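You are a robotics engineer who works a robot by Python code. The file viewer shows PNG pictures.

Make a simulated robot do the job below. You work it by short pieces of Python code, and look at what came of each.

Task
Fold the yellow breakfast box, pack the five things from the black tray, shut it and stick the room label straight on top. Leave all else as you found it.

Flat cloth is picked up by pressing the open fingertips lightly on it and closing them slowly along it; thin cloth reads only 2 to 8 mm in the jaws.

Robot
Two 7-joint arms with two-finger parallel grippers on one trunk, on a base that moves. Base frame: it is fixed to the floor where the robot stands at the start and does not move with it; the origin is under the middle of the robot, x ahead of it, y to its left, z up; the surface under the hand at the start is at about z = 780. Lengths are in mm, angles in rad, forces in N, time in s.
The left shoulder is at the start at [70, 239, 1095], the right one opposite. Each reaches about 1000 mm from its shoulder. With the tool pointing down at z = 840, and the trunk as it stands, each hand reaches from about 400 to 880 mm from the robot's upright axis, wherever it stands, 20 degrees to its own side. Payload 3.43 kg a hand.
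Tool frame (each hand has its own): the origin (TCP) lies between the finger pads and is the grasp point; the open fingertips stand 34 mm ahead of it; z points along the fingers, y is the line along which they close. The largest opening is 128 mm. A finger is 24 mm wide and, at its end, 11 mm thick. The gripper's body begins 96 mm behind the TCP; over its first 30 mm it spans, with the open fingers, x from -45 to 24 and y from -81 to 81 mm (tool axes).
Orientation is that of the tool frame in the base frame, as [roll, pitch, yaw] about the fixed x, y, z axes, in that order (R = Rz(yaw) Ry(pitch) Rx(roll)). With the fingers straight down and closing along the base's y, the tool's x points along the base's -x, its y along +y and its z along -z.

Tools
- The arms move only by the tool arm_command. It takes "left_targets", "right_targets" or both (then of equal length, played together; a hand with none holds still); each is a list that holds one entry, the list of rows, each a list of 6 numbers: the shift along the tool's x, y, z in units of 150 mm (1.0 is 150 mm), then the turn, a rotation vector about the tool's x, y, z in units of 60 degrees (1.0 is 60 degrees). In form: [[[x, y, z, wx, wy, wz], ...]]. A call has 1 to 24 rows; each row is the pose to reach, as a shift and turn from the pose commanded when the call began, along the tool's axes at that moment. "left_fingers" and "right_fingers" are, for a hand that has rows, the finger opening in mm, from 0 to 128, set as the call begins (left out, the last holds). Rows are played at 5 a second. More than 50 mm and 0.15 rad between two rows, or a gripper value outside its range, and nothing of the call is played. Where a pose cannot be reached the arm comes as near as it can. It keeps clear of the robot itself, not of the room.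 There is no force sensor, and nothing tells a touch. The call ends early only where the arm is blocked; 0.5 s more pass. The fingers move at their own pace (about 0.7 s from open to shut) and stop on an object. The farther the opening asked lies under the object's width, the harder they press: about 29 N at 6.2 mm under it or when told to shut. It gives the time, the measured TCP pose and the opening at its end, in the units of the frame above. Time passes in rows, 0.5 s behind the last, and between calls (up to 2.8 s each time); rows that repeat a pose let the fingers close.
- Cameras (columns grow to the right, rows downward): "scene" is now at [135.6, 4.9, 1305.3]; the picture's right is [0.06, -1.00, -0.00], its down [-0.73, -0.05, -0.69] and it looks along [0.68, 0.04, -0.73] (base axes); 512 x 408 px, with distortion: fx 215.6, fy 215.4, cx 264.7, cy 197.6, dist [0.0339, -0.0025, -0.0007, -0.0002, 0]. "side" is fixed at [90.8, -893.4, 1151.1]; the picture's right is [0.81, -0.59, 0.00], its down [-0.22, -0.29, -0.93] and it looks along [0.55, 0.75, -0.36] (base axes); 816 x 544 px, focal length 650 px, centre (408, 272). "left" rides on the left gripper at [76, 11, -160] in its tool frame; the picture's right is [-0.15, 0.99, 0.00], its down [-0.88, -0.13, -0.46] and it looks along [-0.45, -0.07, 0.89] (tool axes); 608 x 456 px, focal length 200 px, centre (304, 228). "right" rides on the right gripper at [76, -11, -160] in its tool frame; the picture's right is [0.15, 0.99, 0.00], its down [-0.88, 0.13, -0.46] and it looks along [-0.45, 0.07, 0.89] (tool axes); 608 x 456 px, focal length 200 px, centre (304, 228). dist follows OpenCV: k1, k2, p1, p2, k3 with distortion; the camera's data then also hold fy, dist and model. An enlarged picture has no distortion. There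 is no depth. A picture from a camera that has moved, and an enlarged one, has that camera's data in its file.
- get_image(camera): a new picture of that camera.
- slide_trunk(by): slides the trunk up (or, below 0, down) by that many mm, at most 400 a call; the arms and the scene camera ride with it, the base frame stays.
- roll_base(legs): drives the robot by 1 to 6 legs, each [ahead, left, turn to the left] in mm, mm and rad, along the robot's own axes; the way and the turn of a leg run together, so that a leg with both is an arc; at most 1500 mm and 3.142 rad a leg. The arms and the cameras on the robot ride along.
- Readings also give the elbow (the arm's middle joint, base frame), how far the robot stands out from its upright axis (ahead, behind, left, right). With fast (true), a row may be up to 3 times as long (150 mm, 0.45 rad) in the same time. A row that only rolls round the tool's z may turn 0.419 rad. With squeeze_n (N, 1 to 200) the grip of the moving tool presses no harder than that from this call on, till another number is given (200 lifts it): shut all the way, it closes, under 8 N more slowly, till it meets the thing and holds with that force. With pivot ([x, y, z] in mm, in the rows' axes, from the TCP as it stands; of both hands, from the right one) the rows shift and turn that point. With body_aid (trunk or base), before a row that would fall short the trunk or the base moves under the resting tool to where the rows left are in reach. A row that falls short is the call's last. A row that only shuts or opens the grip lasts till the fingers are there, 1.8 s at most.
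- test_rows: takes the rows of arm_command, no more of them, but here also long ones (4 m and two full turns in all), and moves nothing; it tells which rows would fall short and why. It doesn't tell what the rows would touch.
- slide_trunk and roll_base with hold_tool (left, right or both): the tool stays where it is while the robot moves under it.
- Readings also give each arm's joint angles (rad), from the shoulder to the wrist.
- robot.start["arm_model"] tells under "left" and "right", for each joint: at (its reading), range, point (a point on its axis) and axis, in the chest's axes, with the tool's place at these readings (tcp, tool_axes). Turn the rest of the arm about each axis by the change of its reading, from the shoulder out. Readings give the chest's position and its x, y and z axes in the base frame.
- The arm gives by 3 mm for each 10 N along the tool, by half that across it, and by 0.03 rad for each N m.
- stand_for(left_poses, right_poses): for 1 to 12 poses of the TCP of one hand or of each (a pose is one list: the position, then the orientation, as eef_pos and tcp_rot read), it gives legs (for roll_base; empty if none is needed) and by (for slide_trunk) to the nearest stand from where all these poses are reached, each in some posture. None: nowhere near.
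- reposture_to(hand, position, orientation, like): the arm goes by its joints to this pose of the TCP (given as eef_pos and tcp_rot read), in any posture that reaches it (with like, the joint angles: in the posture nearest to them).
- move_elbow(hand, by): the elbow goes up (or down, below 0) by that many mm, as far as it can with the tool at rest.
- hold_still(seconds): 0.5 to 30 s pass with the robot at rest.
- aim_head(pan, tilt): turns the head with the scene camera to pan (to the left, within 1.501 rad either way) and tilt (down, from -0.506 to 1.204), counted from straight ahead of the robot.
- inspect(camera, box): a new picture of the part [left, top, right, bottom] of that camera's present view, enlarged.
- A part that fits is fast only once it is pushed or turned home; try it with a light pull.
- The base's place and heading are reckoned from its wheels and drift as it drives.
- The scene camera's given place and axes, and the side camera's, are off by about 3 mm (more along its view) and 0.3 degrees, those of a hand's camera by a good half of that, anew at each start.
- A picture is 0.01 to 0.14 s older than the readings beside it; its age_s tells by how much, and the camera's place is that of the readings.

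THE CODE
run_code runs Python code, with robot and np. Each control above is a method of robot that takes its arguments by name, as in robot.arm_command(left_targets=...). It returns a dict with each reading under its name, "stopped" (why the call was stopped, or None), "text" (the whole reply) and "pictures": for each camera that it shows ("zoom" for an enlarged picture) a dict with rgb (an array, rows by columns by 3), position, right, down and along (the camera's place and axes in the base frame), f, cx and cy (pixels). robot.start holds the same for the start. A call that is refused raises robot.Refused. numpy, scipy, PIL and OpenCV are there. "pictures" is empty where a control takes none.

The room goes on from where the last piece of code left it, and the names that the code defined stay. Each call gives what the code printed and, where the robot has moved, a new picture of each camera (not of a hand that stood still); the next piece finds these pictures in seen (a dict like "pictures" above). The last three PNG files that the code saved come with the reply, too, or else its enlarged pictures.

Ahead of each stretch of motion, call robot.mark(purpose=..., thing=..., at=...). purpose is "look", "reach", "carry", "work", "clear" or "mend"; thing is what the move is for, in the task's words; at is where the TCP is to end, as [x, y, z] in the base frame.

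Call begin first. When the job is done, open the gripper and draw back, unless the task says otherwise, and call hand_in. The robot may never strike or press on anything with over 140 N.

Request:
begin()

```text
The code runs in /workdir/runs/start0.
time_s: 0.0
left_eef_pos: [651.5, 234.9, 1004.7]
left_tcp_rot: [3.14, -0.003, -3.14]
left_opening: 128.3
left_joint angles: [1.548, 0.609, -1.114, 1.55, 1.538, -2.012, 0.929]
left_elbow: [438.7, 459.0, 1099.5]
right_eef_pos: [467.0, -234.8, 1035.0]
right_tcp_rot: [-3.14, -0.002, 3.141]
right_opening: 128.4
right_joint angles: [1.6, 0.799, -1.045, 2.145, -1.237, 2.009, -1.714]
right_elbow: [388.1, -525.1, 1123.0]
trunk travel left (down, up): [-575.0, 365.0]
robot x, y, heading: [-3.4, -1.5, -0.002]
stands out: [709.0, 299.0, 546.0, 609.0]
chest position: [5.3, 0.7, 1093.8]
chest axes: [[1.0, 0.0, -0.0043], [0.0, 1.0, 0.0002], [0.0043, -0.0002, 1.0]]
head pan, tilt: [0.063, 0.81]
at 0 s; pictures: scene, right, left, side
```

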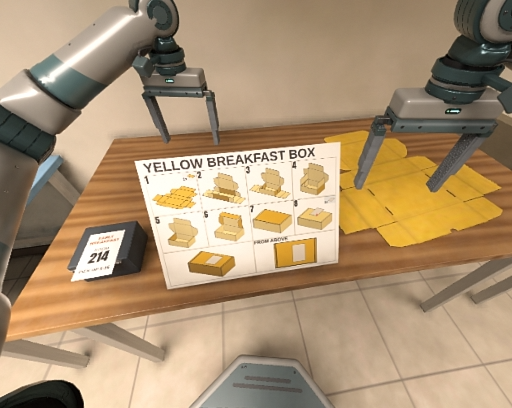

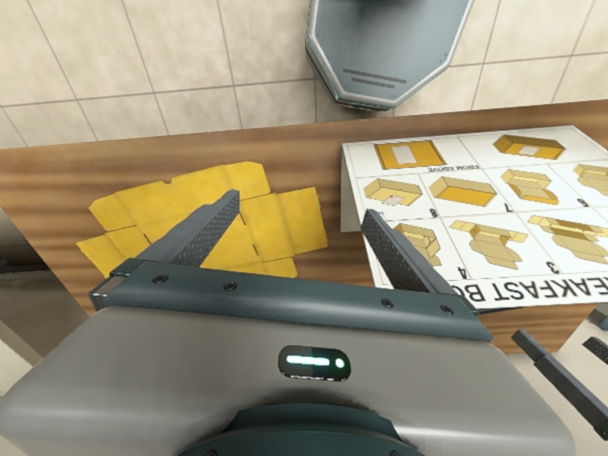

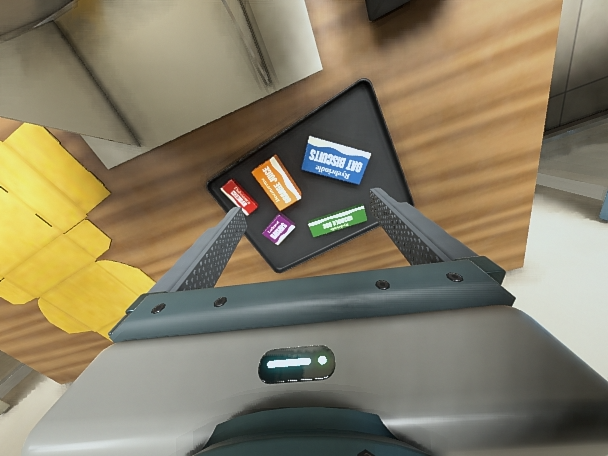

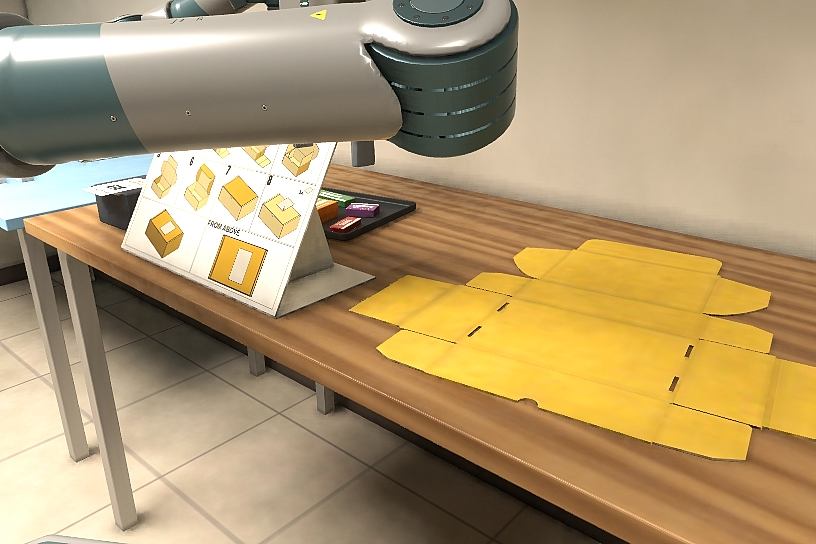

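```python
import json
print(robot.start.keys())
for k,v in robot.start.items():
    if k not in ('pictures','text'): print(k, v)
for k,p in robot.start['pictures'].items():
    print(k,{a:(b if a!='rgb' else b.shape) for a,b in p.items()})
r=robot.inspect(camera='scene', box=[130,135,245,225])
r=robot.inspect(camera='scene', box=[235,135,350,225])
r=robot.inspect(camera='scene', box=[145,200,345,295])
print(r['text'])
```

```text
dict_keys(['stopped', 'text', 'time_s', 'left_eef_pos', 'left_tcp_rot', 'left_opening', 'left_joint angles', 'left_elbow', 'right_eef_pos', 'right_tcp_rot', 'right_opening', 'right_joint angles', 'right_elbow', 'trunk travel left (down, up)', 'robot x, y, heading', 'stands out', 'chest position', 'chest axes', 'head pan, tilt', 'pictures', 'arm_model'])
stopped None
time_s 0.0
left_eef_pos [651.5, 234.9, 1004.7]
left_tcp_rot [3.14, -0.003, -3.14]
left_opening 128.3
left_joint angles [1.548, 0.609, -1.114, 1.55, 1.538, -2.012, 0.929]
left_elbow [438.7, 459.0, 1099.5]
right_eef_pos [467.0, -234.8, 1035.0]
right_tcp_rot [-3.14, -0.002, 3.141]
right_opening 128.4
right_joint angles [1.6, 0.799, -1.045, 2.145, -1.237, 2.009, -1.714]
right_elbow [388.1, -525.1, 1123.0]
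trunk travel left (down, up) [-575.0, 365.0]
robot x, y, heading [-3.4, -1.5, -0.002]
stands out [709.0, 299.0, 546.0, 609.0]
chest position [5.3, 0.7, 1093.8]
chest axes [[1.0, 0.0, -0.0043], [0.0, 1.0, 0.0002], [0.0043, -0.0002, 1.0]]
head pan, tilt [0.063, 0.81]
arm_model {'left': {'at': [1.54758, 0.60877, -1.11404, 1.54933, 1.53729, -2.01236, 0.92869], 'range': [[-1.15192, 2.96706], [-0.40143, 2.56563], [-2.56563, 2.56563], [0.03491, 2.51327], [-2.86234, 2.86234], [-2.00713, 2.00713], [-3.00197, 3.00197]], 'point': [[65.3, 163.5, 0.6], [65.3, 239.6, 0.6], [170.7, 313.1, -1.4], [433.7, 460.6, 8.0], [518.1, 401.8, 53.6], [641.5, 236.2, 152.3], [641.8, 236.2, 97.3]], 'axis': [[0.0, -1.0, 0.0002], [0.0188, 0.0002, 0.9998], [-0.8202, -0.5719, 0.0155], [0.2353, -0.3619, -0.902], [-0.5389, 0.7238, -0.4309], [-0.8005, -0.5993, -0.0055], [-0.0067, -0.0002, 1.0]], 'slides': [False, False, False, False, False, False, False], 'tcp': [643.1, 236.2, -83.7], 'tool_axes': [[-1.0, -0.0006, -0.0067], [-0.0006, 1.0, 0.0002], [0.0067, 0.0002, -1.0]]}, 'right': {'at': [1.60012, 0.79866, -1.04563, 2.14571, -1.23674, 2.00922, -1.71374], 'range': [[-1.15192, 2.96706], [-0.40143, 2.56563], [-2.56563, 2.56563], [0.03491, 2.51327], [-2.86234, 2.86234], [-2.00713, 2.00713], [-3.00197, 3.00197]], 'point': [[65.3, -163.1, 0.7], [65.3, -239.3, 0.7], [154.9, -331.3, 3.7], [383.6, -526.5, 27.8], [427.1, -438.9, 83.5], [456.1, -233.7, 180.8], [456.5, -233.7, 125.8]], 'axis': [[0.0, -1.0, 0.0002], [0.0336, -0.0002, -0.9994], [0.6972, -0.7165, 0.0235], [-0.3881, -0.3496, 0.8528], [0.1267, 0.8962, 0.4251], [-0.9897, 0.1433, -0.0071], [0.0072, -0.0003, -1.0]], 'slides': [False, False, False, False, False, False, False], 'tcp': [457.8, -233.8, -55.2], 'tool_axes': [[-1.0, 0.0008, -0.0072], [0.0008, 1.0, -0.0003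], [0.0072, -0.0003, -1.0]]}}
scene {'position': array([ 135.6,    4.9, 1305.3]), 'right': array([ 6.32e-02, -9.98e-01, -4.00e-04]), 'down': array([-0.726 , -0.0456, -0.6861]), 'along': array([ 0.6847,  0.0437, -0.7275]), 'f': 215.6, 'cx': 264.7, 'cy': 197.6, 'fy': 215.4, 'dist': array([ 0.0339, -0.0025, -0.0007, -0.0002,  0.    ]), 'model': 'radial', 'age_s': 0.04, 'rgb': (408, 512, 3)}
right {'position': array([ 390.3, -246.7, 1195.6]), 'right': array([-0.1461,  0.9892,  0.0013]), 'down': array([0.881 , 0.1295, 0.4549]), 'along': array([ 0.45  ,  0.0677, -0.8905]), 'f': 200.1, 'cx': 304.0, 'cy': 228.0, 'age_s': 0.041, 'rgb': (456, 608, 3)}
left {'position': array([ 575.7,  248.1, 1163.9]), 'right': array([ 1.460e-01,  9.893e-01, -1.000e-04]), 'down': array([ 0.8814, -0.13  ,  0.4542]), 'along': array([ 0.4492, -0.0663, -0.8909]), 'f': 200.1, 'cx': 304.0, 'cy': 228.0, 'age_s': 0.04, 'rgb': (456, 608, 3)}
side {'position': array([  90.8, -893.4, 1151.1]), 'right': array([ 0.8067, -0.591 ,  0.    ]), 'down': array([-0.2157, -0.2944, -0.931 ]), 'along': array([ 0.5502,  0.751 , -0.365 ]), 'f': 649.6, 'cx': 408.0, 'cy': 272.0, 'age_s': 0.054, 'rgb': (544, 816, 3)}
2.58 times; it has an f, cx and cy of its own
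at 0 s; pictures: 002_zoom.png, 003_zoom.png, 004_zoom.png
```

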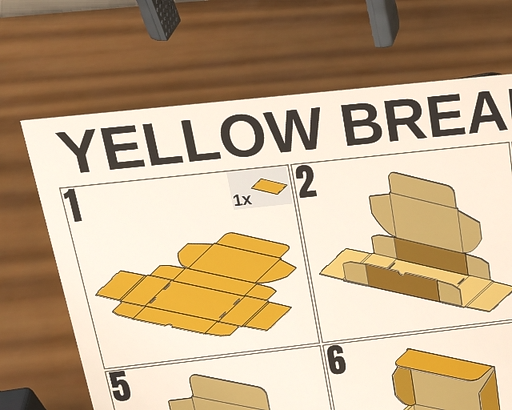

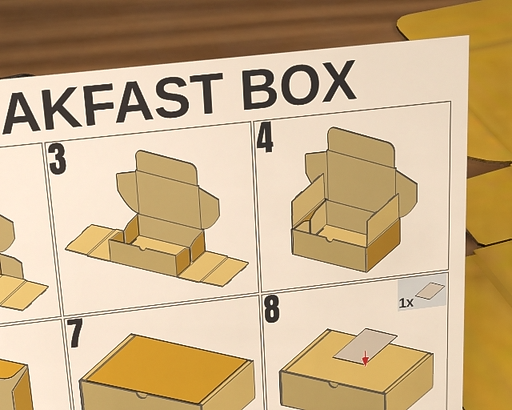

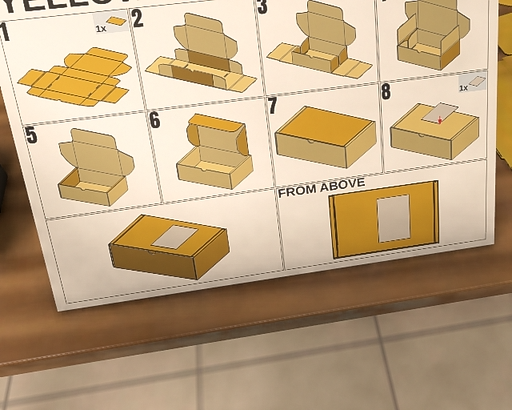

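```python
from PIL import Image
def zoom(cam, box):
    r=robot.inspect(camera=cam, box=box)
    return r['pictures']['zoom']
def montage(ims, name, cols=2):
    h=max(i.shape[0] for i in ims); w=max(i.shape[1] for i in ims)
    rows=(len(ims)+cols-1)//cols
    M=np.zeros((rows*h,cols*w,3),np.uint8)
    for k,i in enumerate(ims):
        M[(k//cols)*h:(k//cols)*h+i.shape[0],(k%cols)*w:(k%cols)*w+i.shape[1]]=i
    Image.fromarray(M).save(name)
bs=[[145,165,205,215],[195,160,255,210],[240,157,300,207],[285,152,345,202]]
montage([zoom('scene',b)['rgb'] for b in bs],'a.png')
bs=[[150,205,210,255],[200,200,260,250],[243,195,303,245],[285,192,345,242]]
montage([zoom('scene',b)['rgb'] for b in bs],'b.png')
bs=[[170,235,250,295],[255,228,335,288]]
z=[zoom('scene',b)['rgb'] for b in bs]
z+=[zoom('right',[340,120,460,210])['rgb'],zoom('side',[190,210,310,310])['rgb']]
montage(z,'c.png')
```

```text
at 0 s; pictures: a.png, b.png, c.png
```

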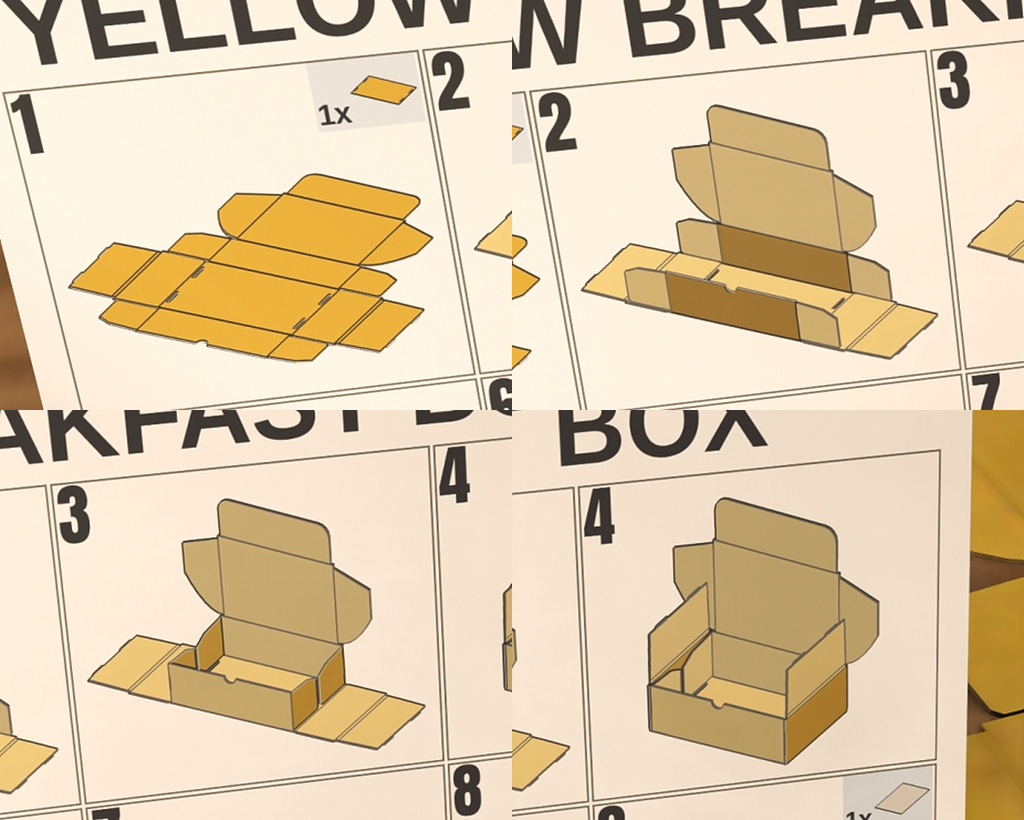

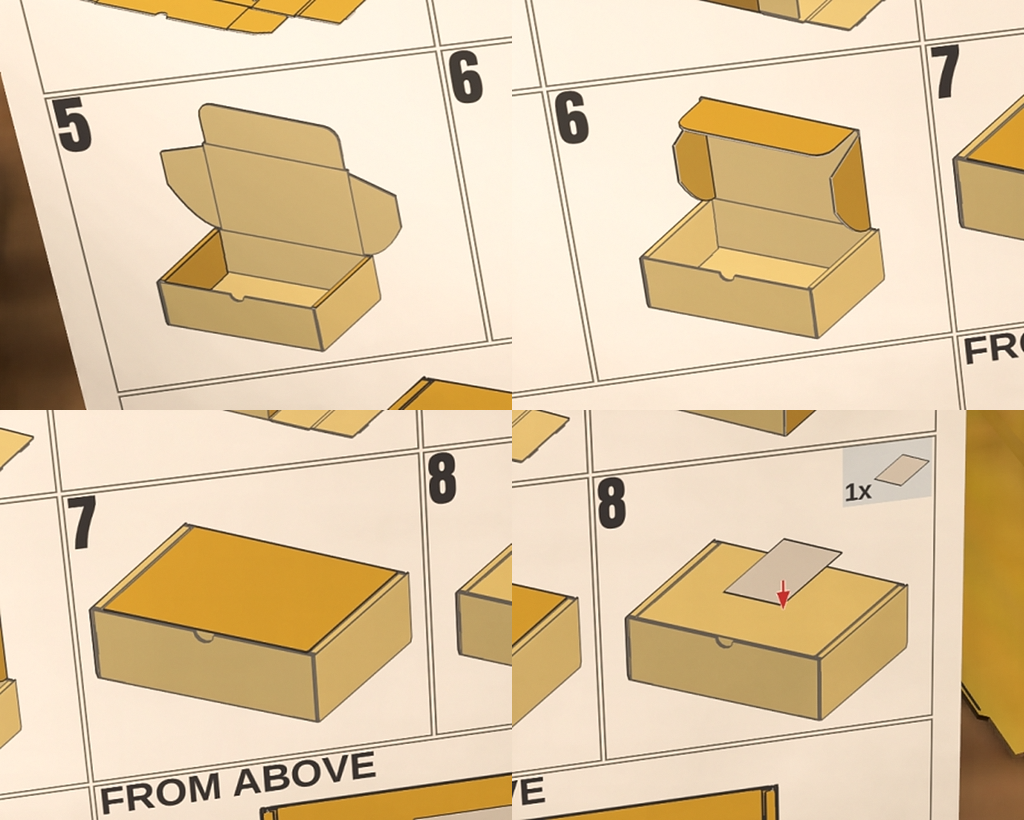

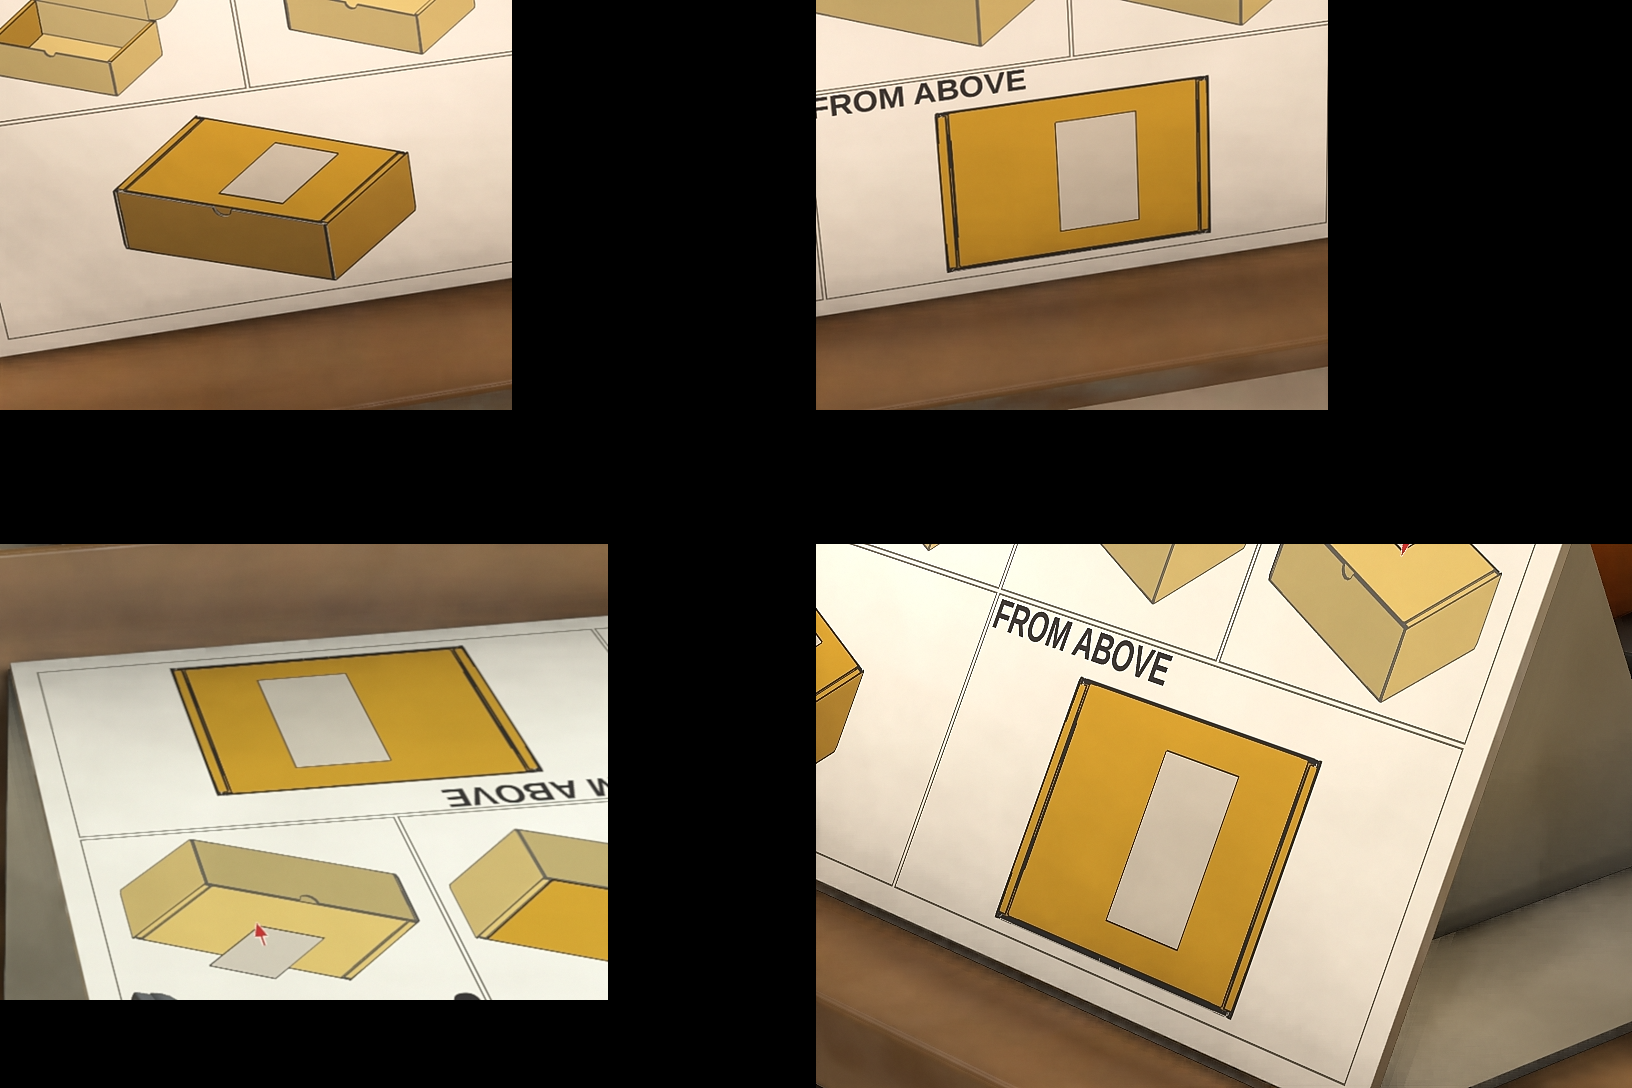

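```python
import cv2
from scipy.spatial.transform import Rotation as Rot
def proj(p,P):
    P=np.asarray(P,float); d=P-p['position']
    x=d@p['right']; y=d@p['down']; z=d@p['along']
    z=np.where(z<1e-3,1e-3,z)
    x=x/z;y=y/z
    if p.get('dist') is not None:
        k1,k2,p1,p2,k3=p['dist']; r2=x*x+y*y
        s=1+k1*r2+k2*r2**2+k3*r2**3
        x,y=x*s+2*p1*x*y+p2*(r2+2*x*x), y*s+p1*(r2+2*y*y)+2*p2*x*y
    return np.stack([p['f']*x+p['cx'],p.get('fy',p['f'])*y+p['cy']],-1)
def ray(p,uv):
    x=(uv[0]-p['cx'])/p['f']; y=(uv[1]-p['cy'])/p.get('fy',p['f'])
    if p.get('dist') is not None:
        K=np.array([[p['f'],0,p['cx']],[0,p.get('fy',p['f']),p['cy']],[0,0,1]])
        x,y=cv2.undistortPoints(np.array([[uv]],float),K,np.array(p['dist']))[0,0]
    d=p['right']*x+p['down']*y+p['along']
    return np.array(p['position']),d/np.linalg.norm(d)
def onz(p,uv,z):
    o,d=ray(p,uv); return o+d*(z-o[2])/d[2]
def tri(*obs):
    A=np.zeros((3,3));b=np.zeros(3);rs=[]
    for p,uv in obs:
        o,d=ray(p,uv); M=np.eye(3)-np.outer(d,d); A+=M;b+=M@o; rs.append((o,M))
    X=np.linalg.solve(A,b)
    return X.round(1),[round(float(np.linalg.norm(M@(X-o))),1) for o,M in rs]
def ortho(p,xr,yr,z,s=1.5,grid=50):
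    # picture: up = +x, left = +y
    H=int((xr[1]-xr[0])*s);W=int((yr[1]-yr[0])*s)
    xs=xr[1]-np.arange(H)/s; ys=yr[1]-np.arange(W)/s
    X,Y=np.meshgrid(xs,ys,indexing='ij')
    uv=proj(p,np.stack([X,Y,np.full_like(X,z)],-1)).astype(np.float32)
    im=cv2.remap(np.ascontiguousarray(p['rgb']),uv[...,0]-0.5,uv[...,1]-0.5,cv2.INTER_CUBIC)
    if grid:
        ov=im.copy()
        for x in range(int(np.ceil(xr[0]/grid)*grid),int(xr[1]),grid):
            r=int((xr[1]-x)*s); cv2.line(ov,(0,r),(W,r),(0,255,255),1); cv2.putText(im,str(x),(2,r-2),0,0.4,(255,255,255),1);cv2.putText(ov,str(x),(2,r-2),0,0.4,(255,255,255),1)
        for y in range(int(np.ceil(yr[0]/grid)*grid),int(yr[1]),grid):
            c=int((yr[1]-y)*s); cv2.line(ov,(c,0),(c,H),(0,255,255),1); cv2.putText(im,str(y),(c+2,12),0,0.4,(255,255,255),1);cv2.putText(ov,str(y),(c+2,12),0,0.4,(255,255,255),1)
        im=cv2.addWeighted(im,0.7,ov,0.3,0)
    return im
def save(im,n): Image.fromarray(im).save(n)
S=robot.start['pictures']
save(ortho(S['scene'],(250,1100),(-900,700),780,1.0),'a.png')
save(ortho(S['side'],(250,1100),(-900,700),780,1.0),'b.png')
montage([ortho(S['left'],(250,1100),(-900,700),780,0.8),ortho(S['right'],(250,1100),(-900,700),780,0.8)],'c.png',1)
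```

```text
at 0 s; pictures: a.png, b.png, c.png
```

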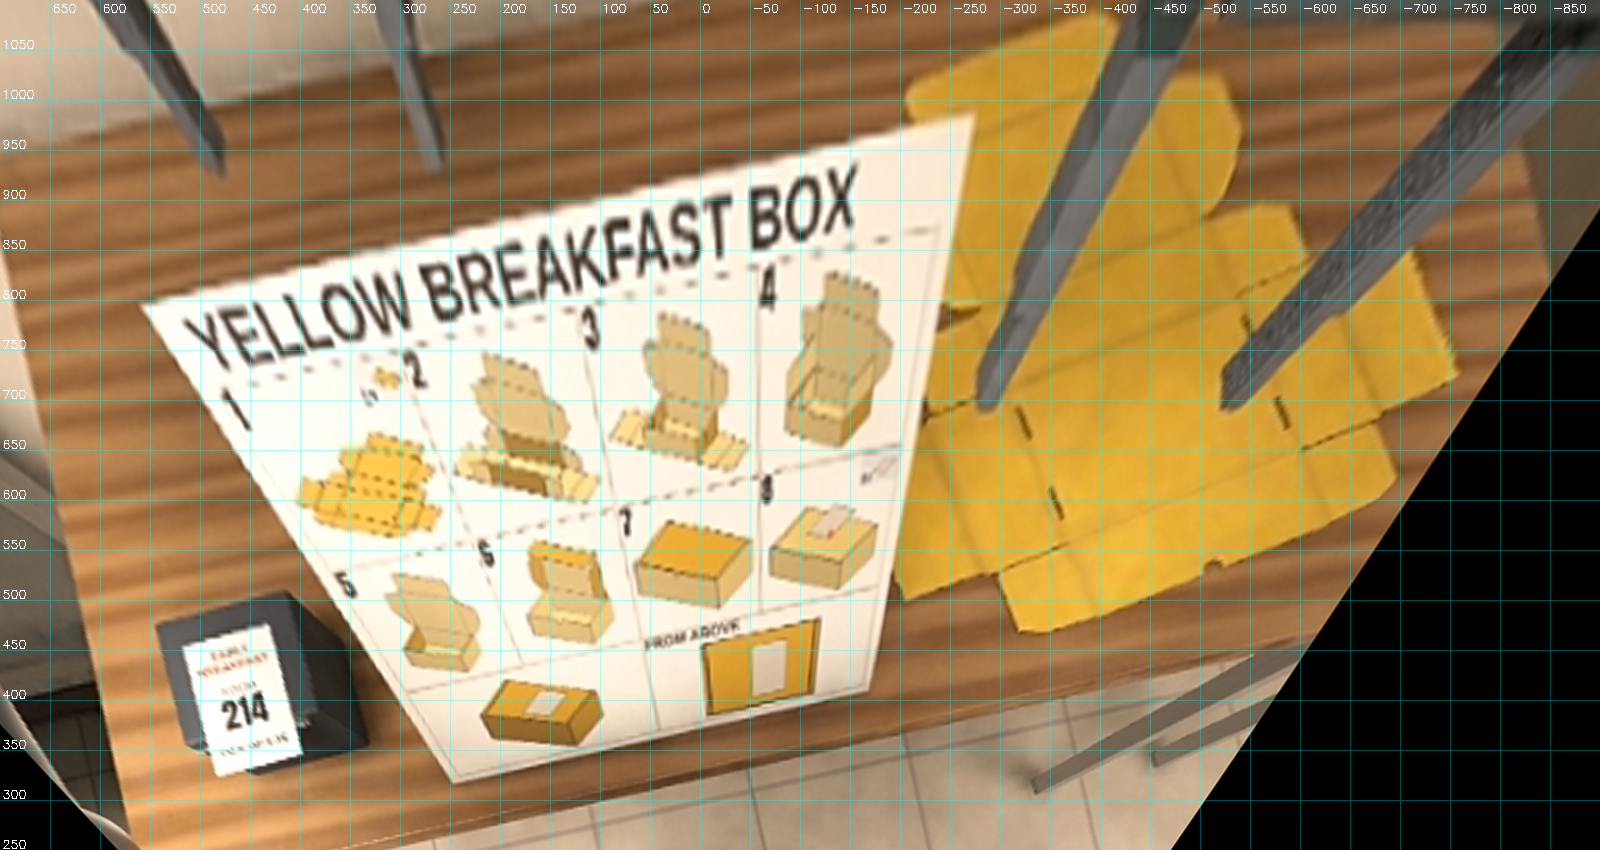

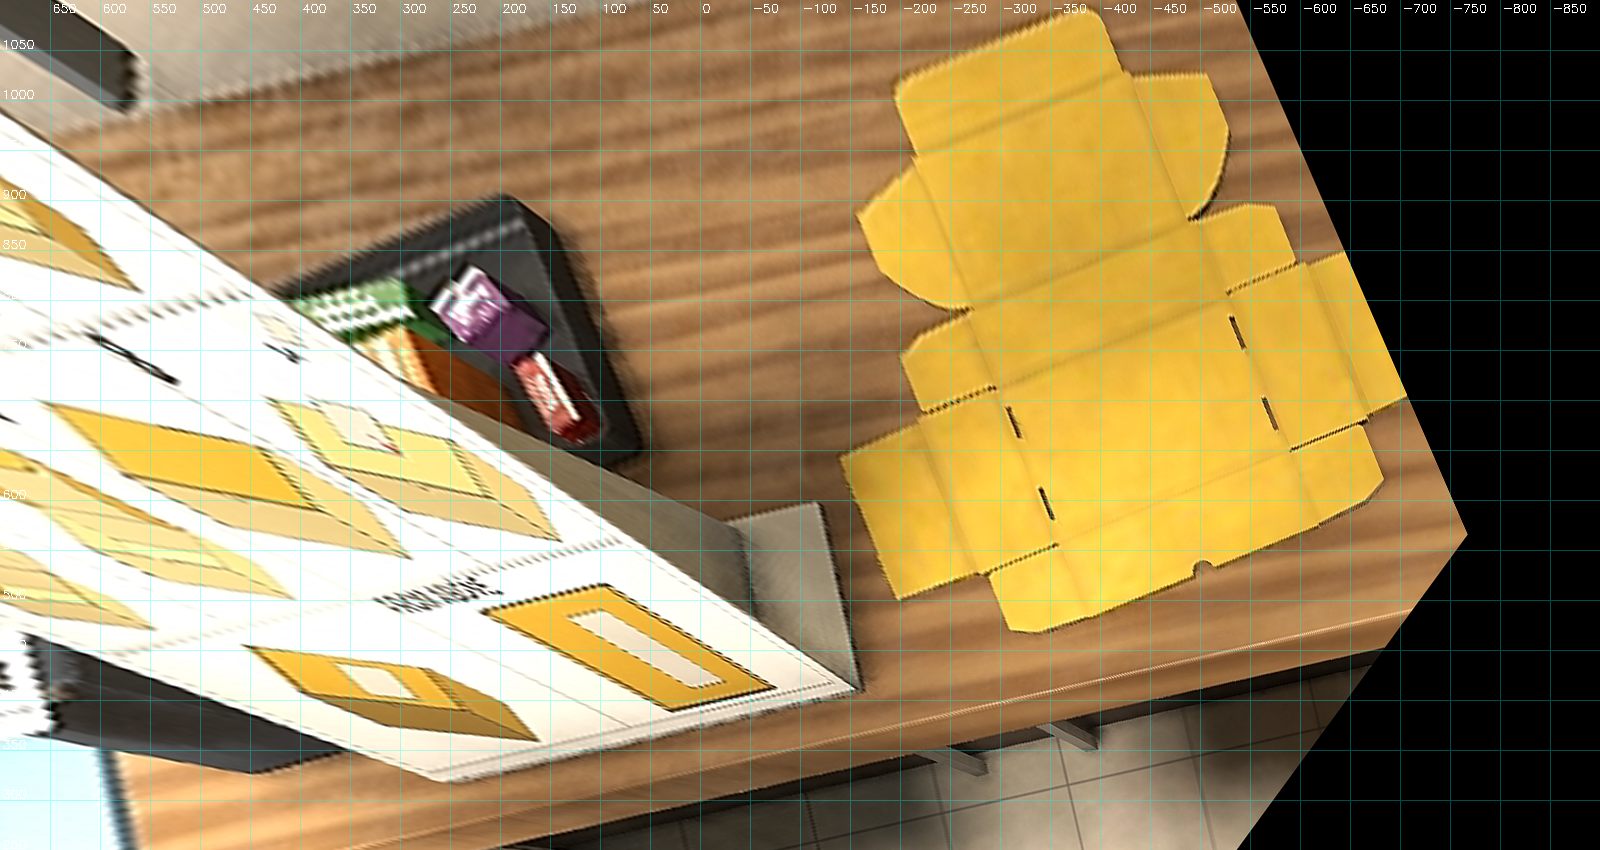

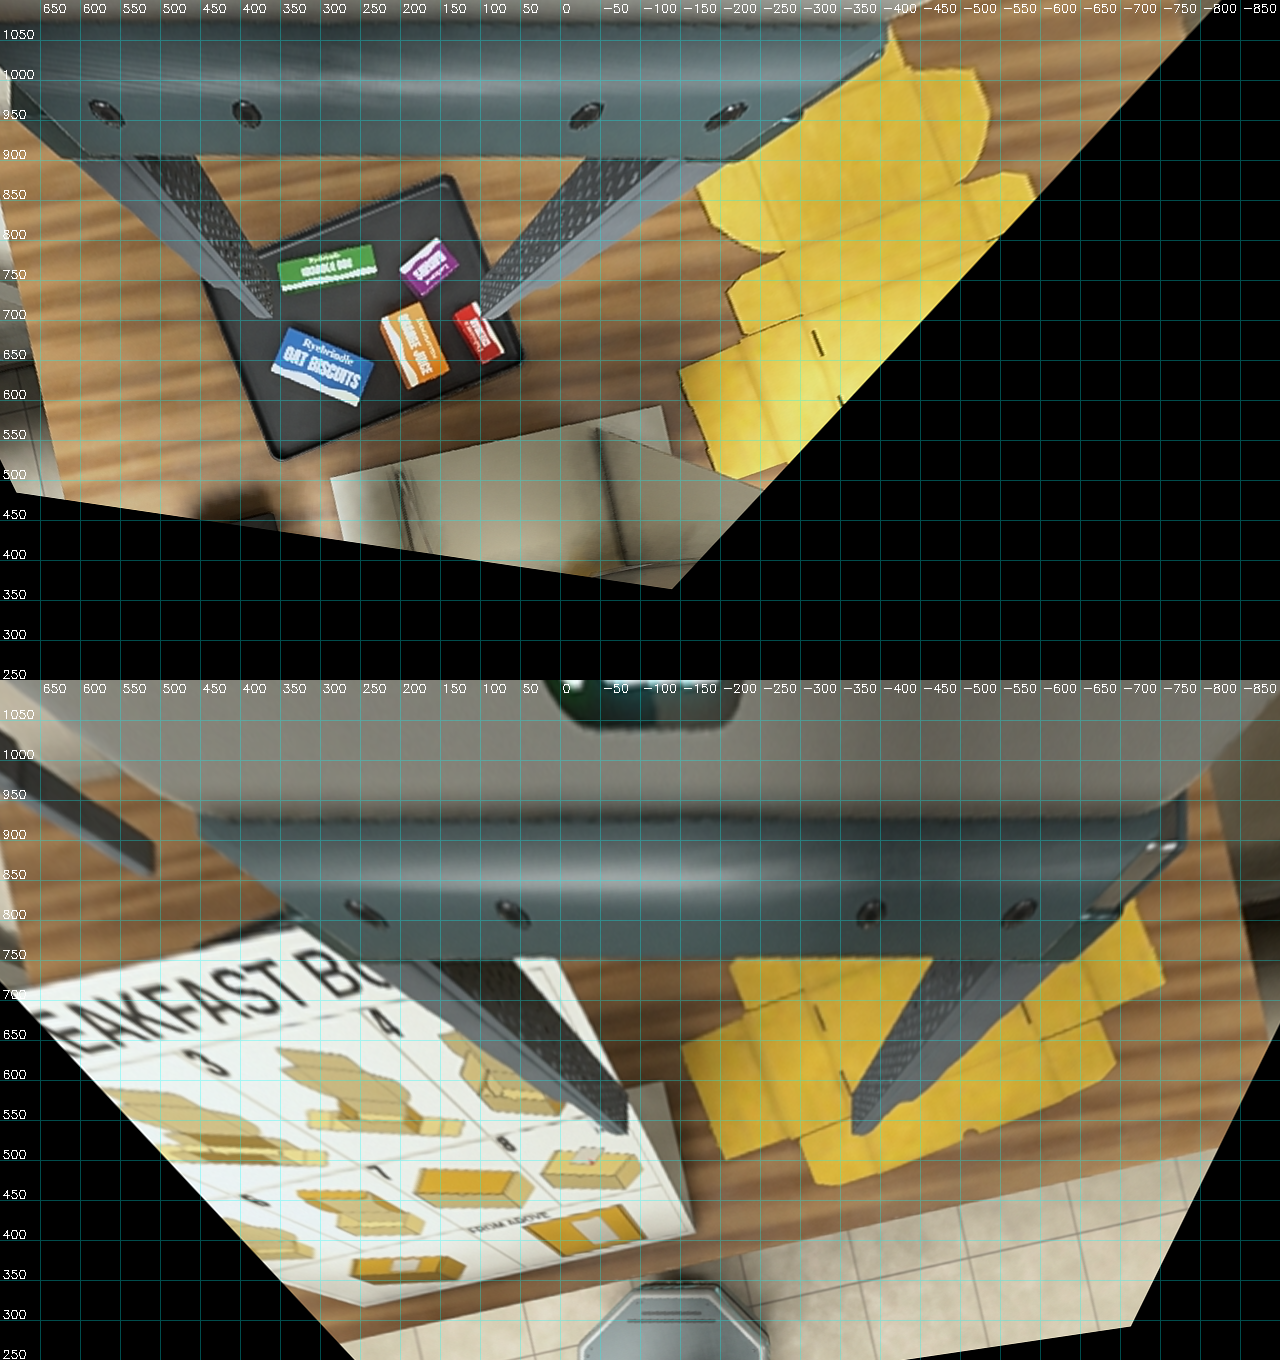

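```python
def ortho2(ps,O,ang,ur,vr,z,s=2,grid=20,lab=True):
    # frame: v = forward (heading ang), u = right ; picture: right = +u, up = +v
    ev=np.array([np.cos(ang),np.sin(ang)]); eu=np.array([np.sin(ang),-np.cos(ang)])
    H=int((vr[1]-vr[0])*s);W=int((ur[1]-ur[0])*s)
    V,U=np.meshgrid(vr[1]-np.arange(H)/s,ur[0]+np.arange(W)/s,indexing='ij')
    P=np.stack([O[0]+U*eu[0]+V*ev[0],O[1]+U*eu[1]+V*ev[1],np.full_like(U,z)],-1)
    im=np.zeros((H,W,3),np.uint8)
    if isinstance(ps,dict): ps=[ps]
    for p in ps:
        uv=proj(p,P).astype(np.float32)
        h,w=p['rgb'].shape[:2]
        m=(uv[...,0]>1)&(uv[...,0]<w-1)&(uv[...,1]>1)&(uv[...,1]<h-1)
        t=cv2.remap(np.ascontiguousarray(p['rgb']),uv[...,0]-0.5,uv[...,1]-0.5,cv2.INTER_CUBIC)
        im[m]=t[m]
    if grid:
        ov=im.copy()
        for v in range(int(np.ceil(vr[0]/grid)*grid),int(vr[1]),grid):
            r=int((vr[1]-v)*s); cv2.line(ov,(0,r),(W,r),(0,120,255),1)
        for u in range(int(np.ceil(ur[0]/grid)*grid),int(ur[1]),grid):
            c=int((u-ur[0])*s); cv2.line(ov,(c,0),(c,H),(0,120,255),1)
        im=cv2.addWeighted(im,0.8,ov,0.2,0)
        for v in range(int(np.ceil(vr[0]/grid)*grid),int(vr[1]),grid):
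            r=int((vr[1]-v)*s); cv2.putText(im,str(v),(2,r+4),0,0.38,(255,255,255),1)
        for u in range(int(np.ceil(ur[0]/grid)*grid),int(ur[1]),grid):
            c=int((u-ur[0])*s); cv2.putText(im,str(u),(c-12,12),0,0.38,(255,255,255),1)
    return im
def zooms(cam,x0,y0,x1,y1,nx,ny):
    out=[]
    w=(x1-x0)/nx;h=(y1-y0)/ny
    for i in range(nx):
        for j in range(ny):
            out.append(zoom(cam,[max(x0,int(x0+i*w-3)),max(y0,int(y0+j*h-3)),min(x1,int(x0+(i+1)*w+3)),min(y1,int(y0+(j+1)*h+3))]))
    return out
Zs=zooms('side',340,225,816,475,3,3)
O=np.array([682,-441]); ang=np.radians(21.5)
save(ortho2(Zs,O,ang,(-320,320),(-190,430),782,2),'a.png')
Zc=zooms('scene',315,120,512,260,3,3)
save(ortho2(Zc,O,ang,(-320,320),(-190,430),782,2),'b.png')
Zr=zooms('right',60,150,340,290,3,2)
save(ortho2(Zr,O,ang,(-320,320),(-190,200),782,2),'c.png')
```

```text
at 0 s; pictures: a.png, b.png, c.png
```

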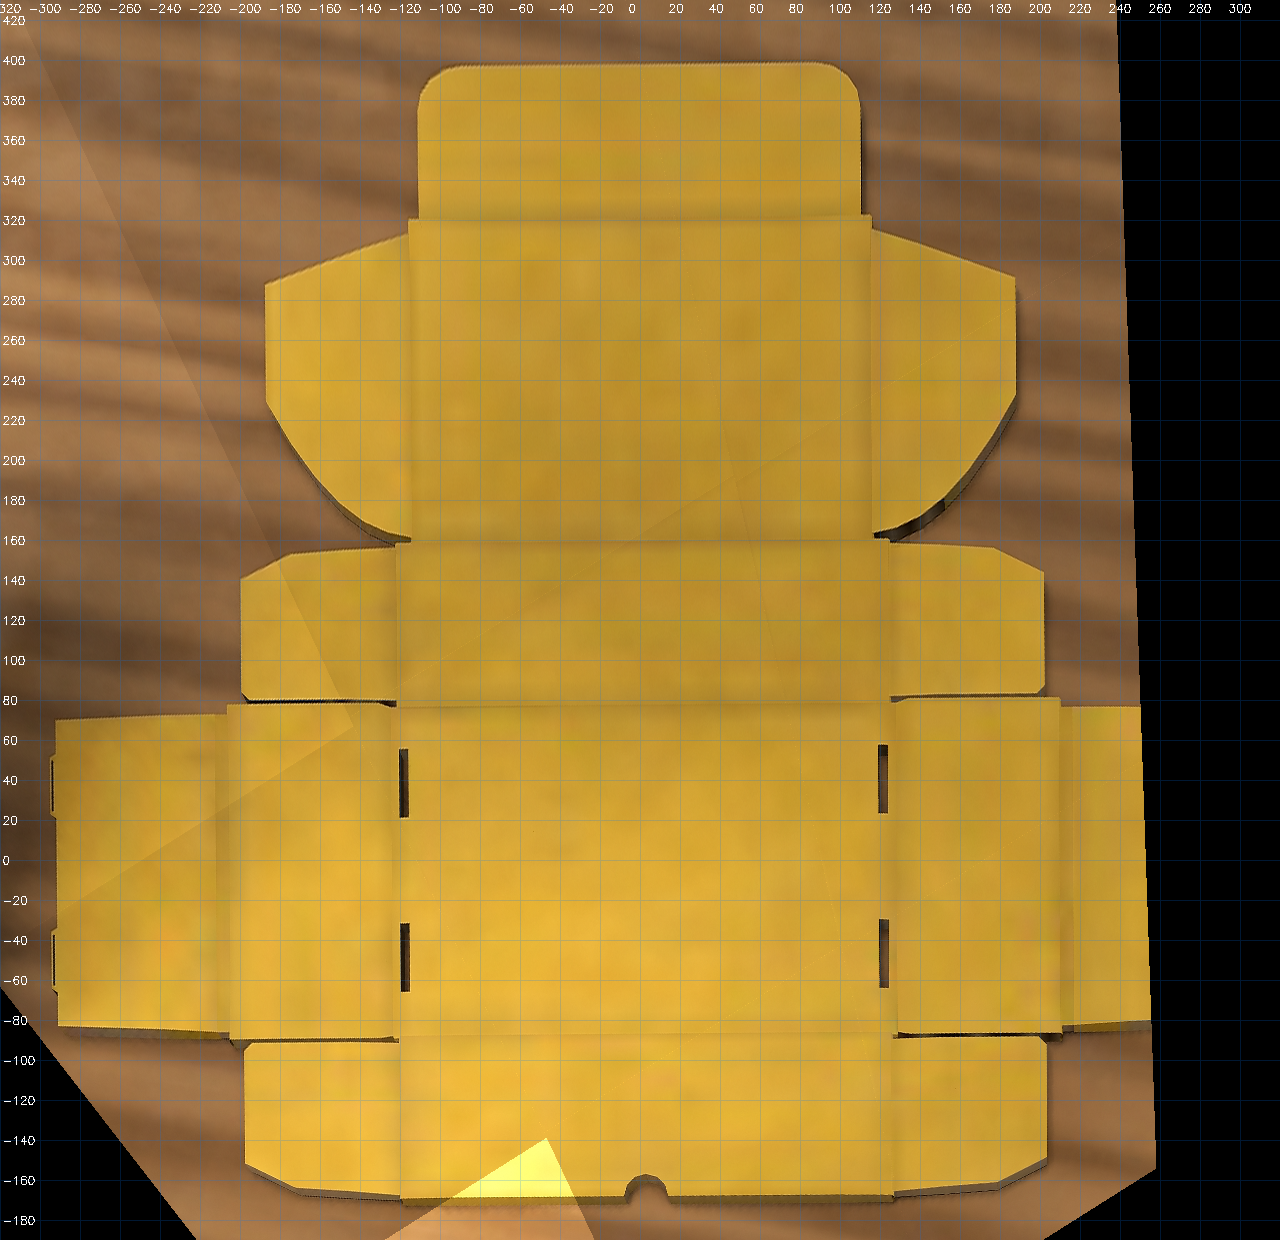

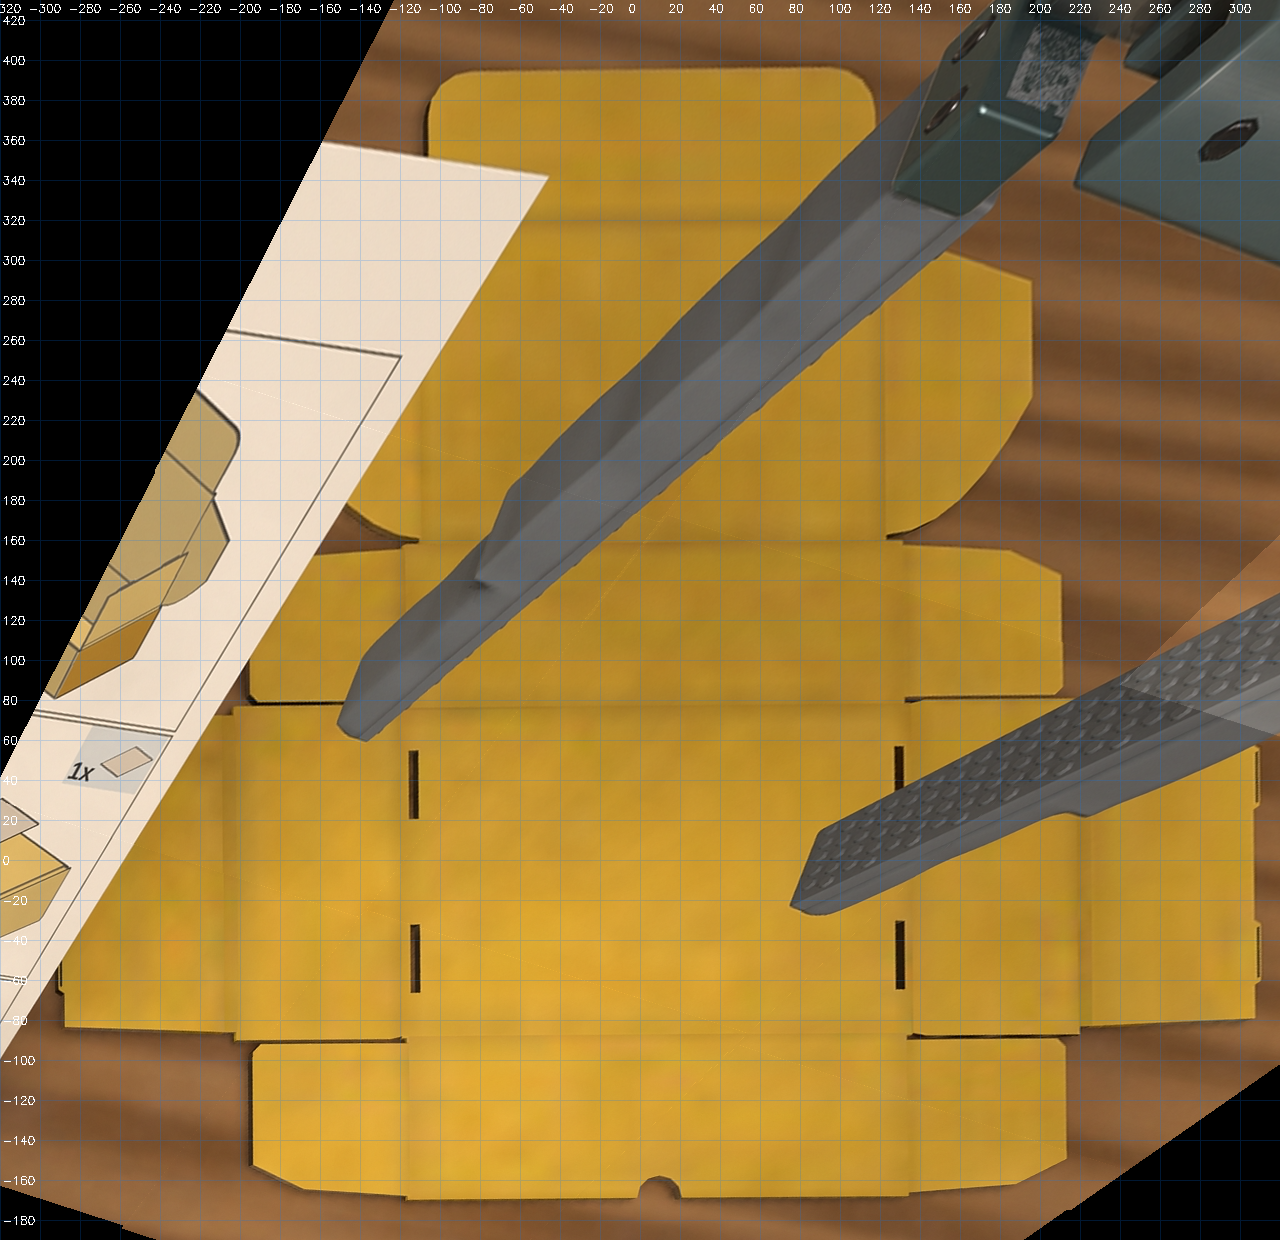

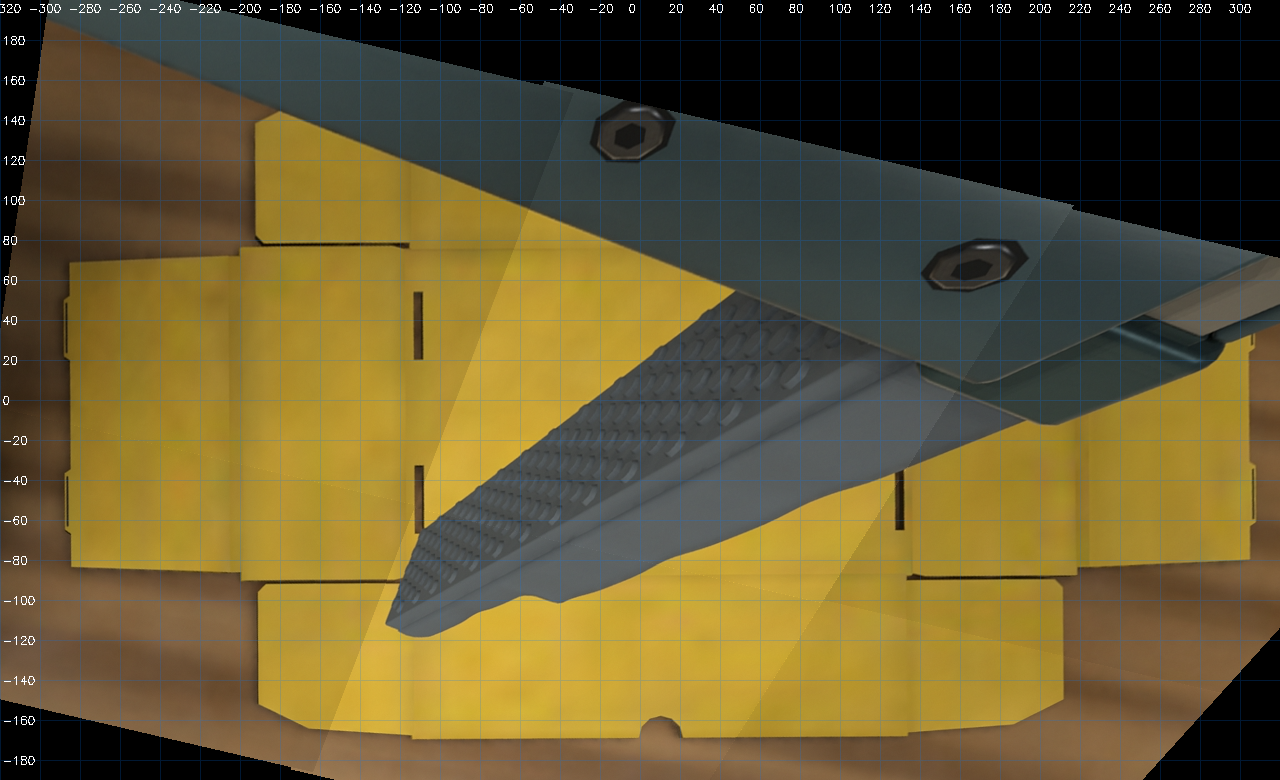

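```python
montage([zoom('side',[340,265,476,365])['rgb'],zoom('side',[460,350,596,440])['rgb'],zoom('side',[660,380,816,480])['rgb'],zoom('side',[660,240,816,360])['rgb']],'a.png')
montage([zoom('side',[500,225,636,315])['rgb'],zoom('side',[70,155,170,235])['rgb'],zoom('scene',[60,210,160,290])['rgb'],zoom('side',[300,175,436,255])['rgb']],'b.png')
save(zoom('left',[195,70,425,280])['rgb'],'c.png')
```

```text
at 0 s; pictures: a.png, b.png, c.png
```

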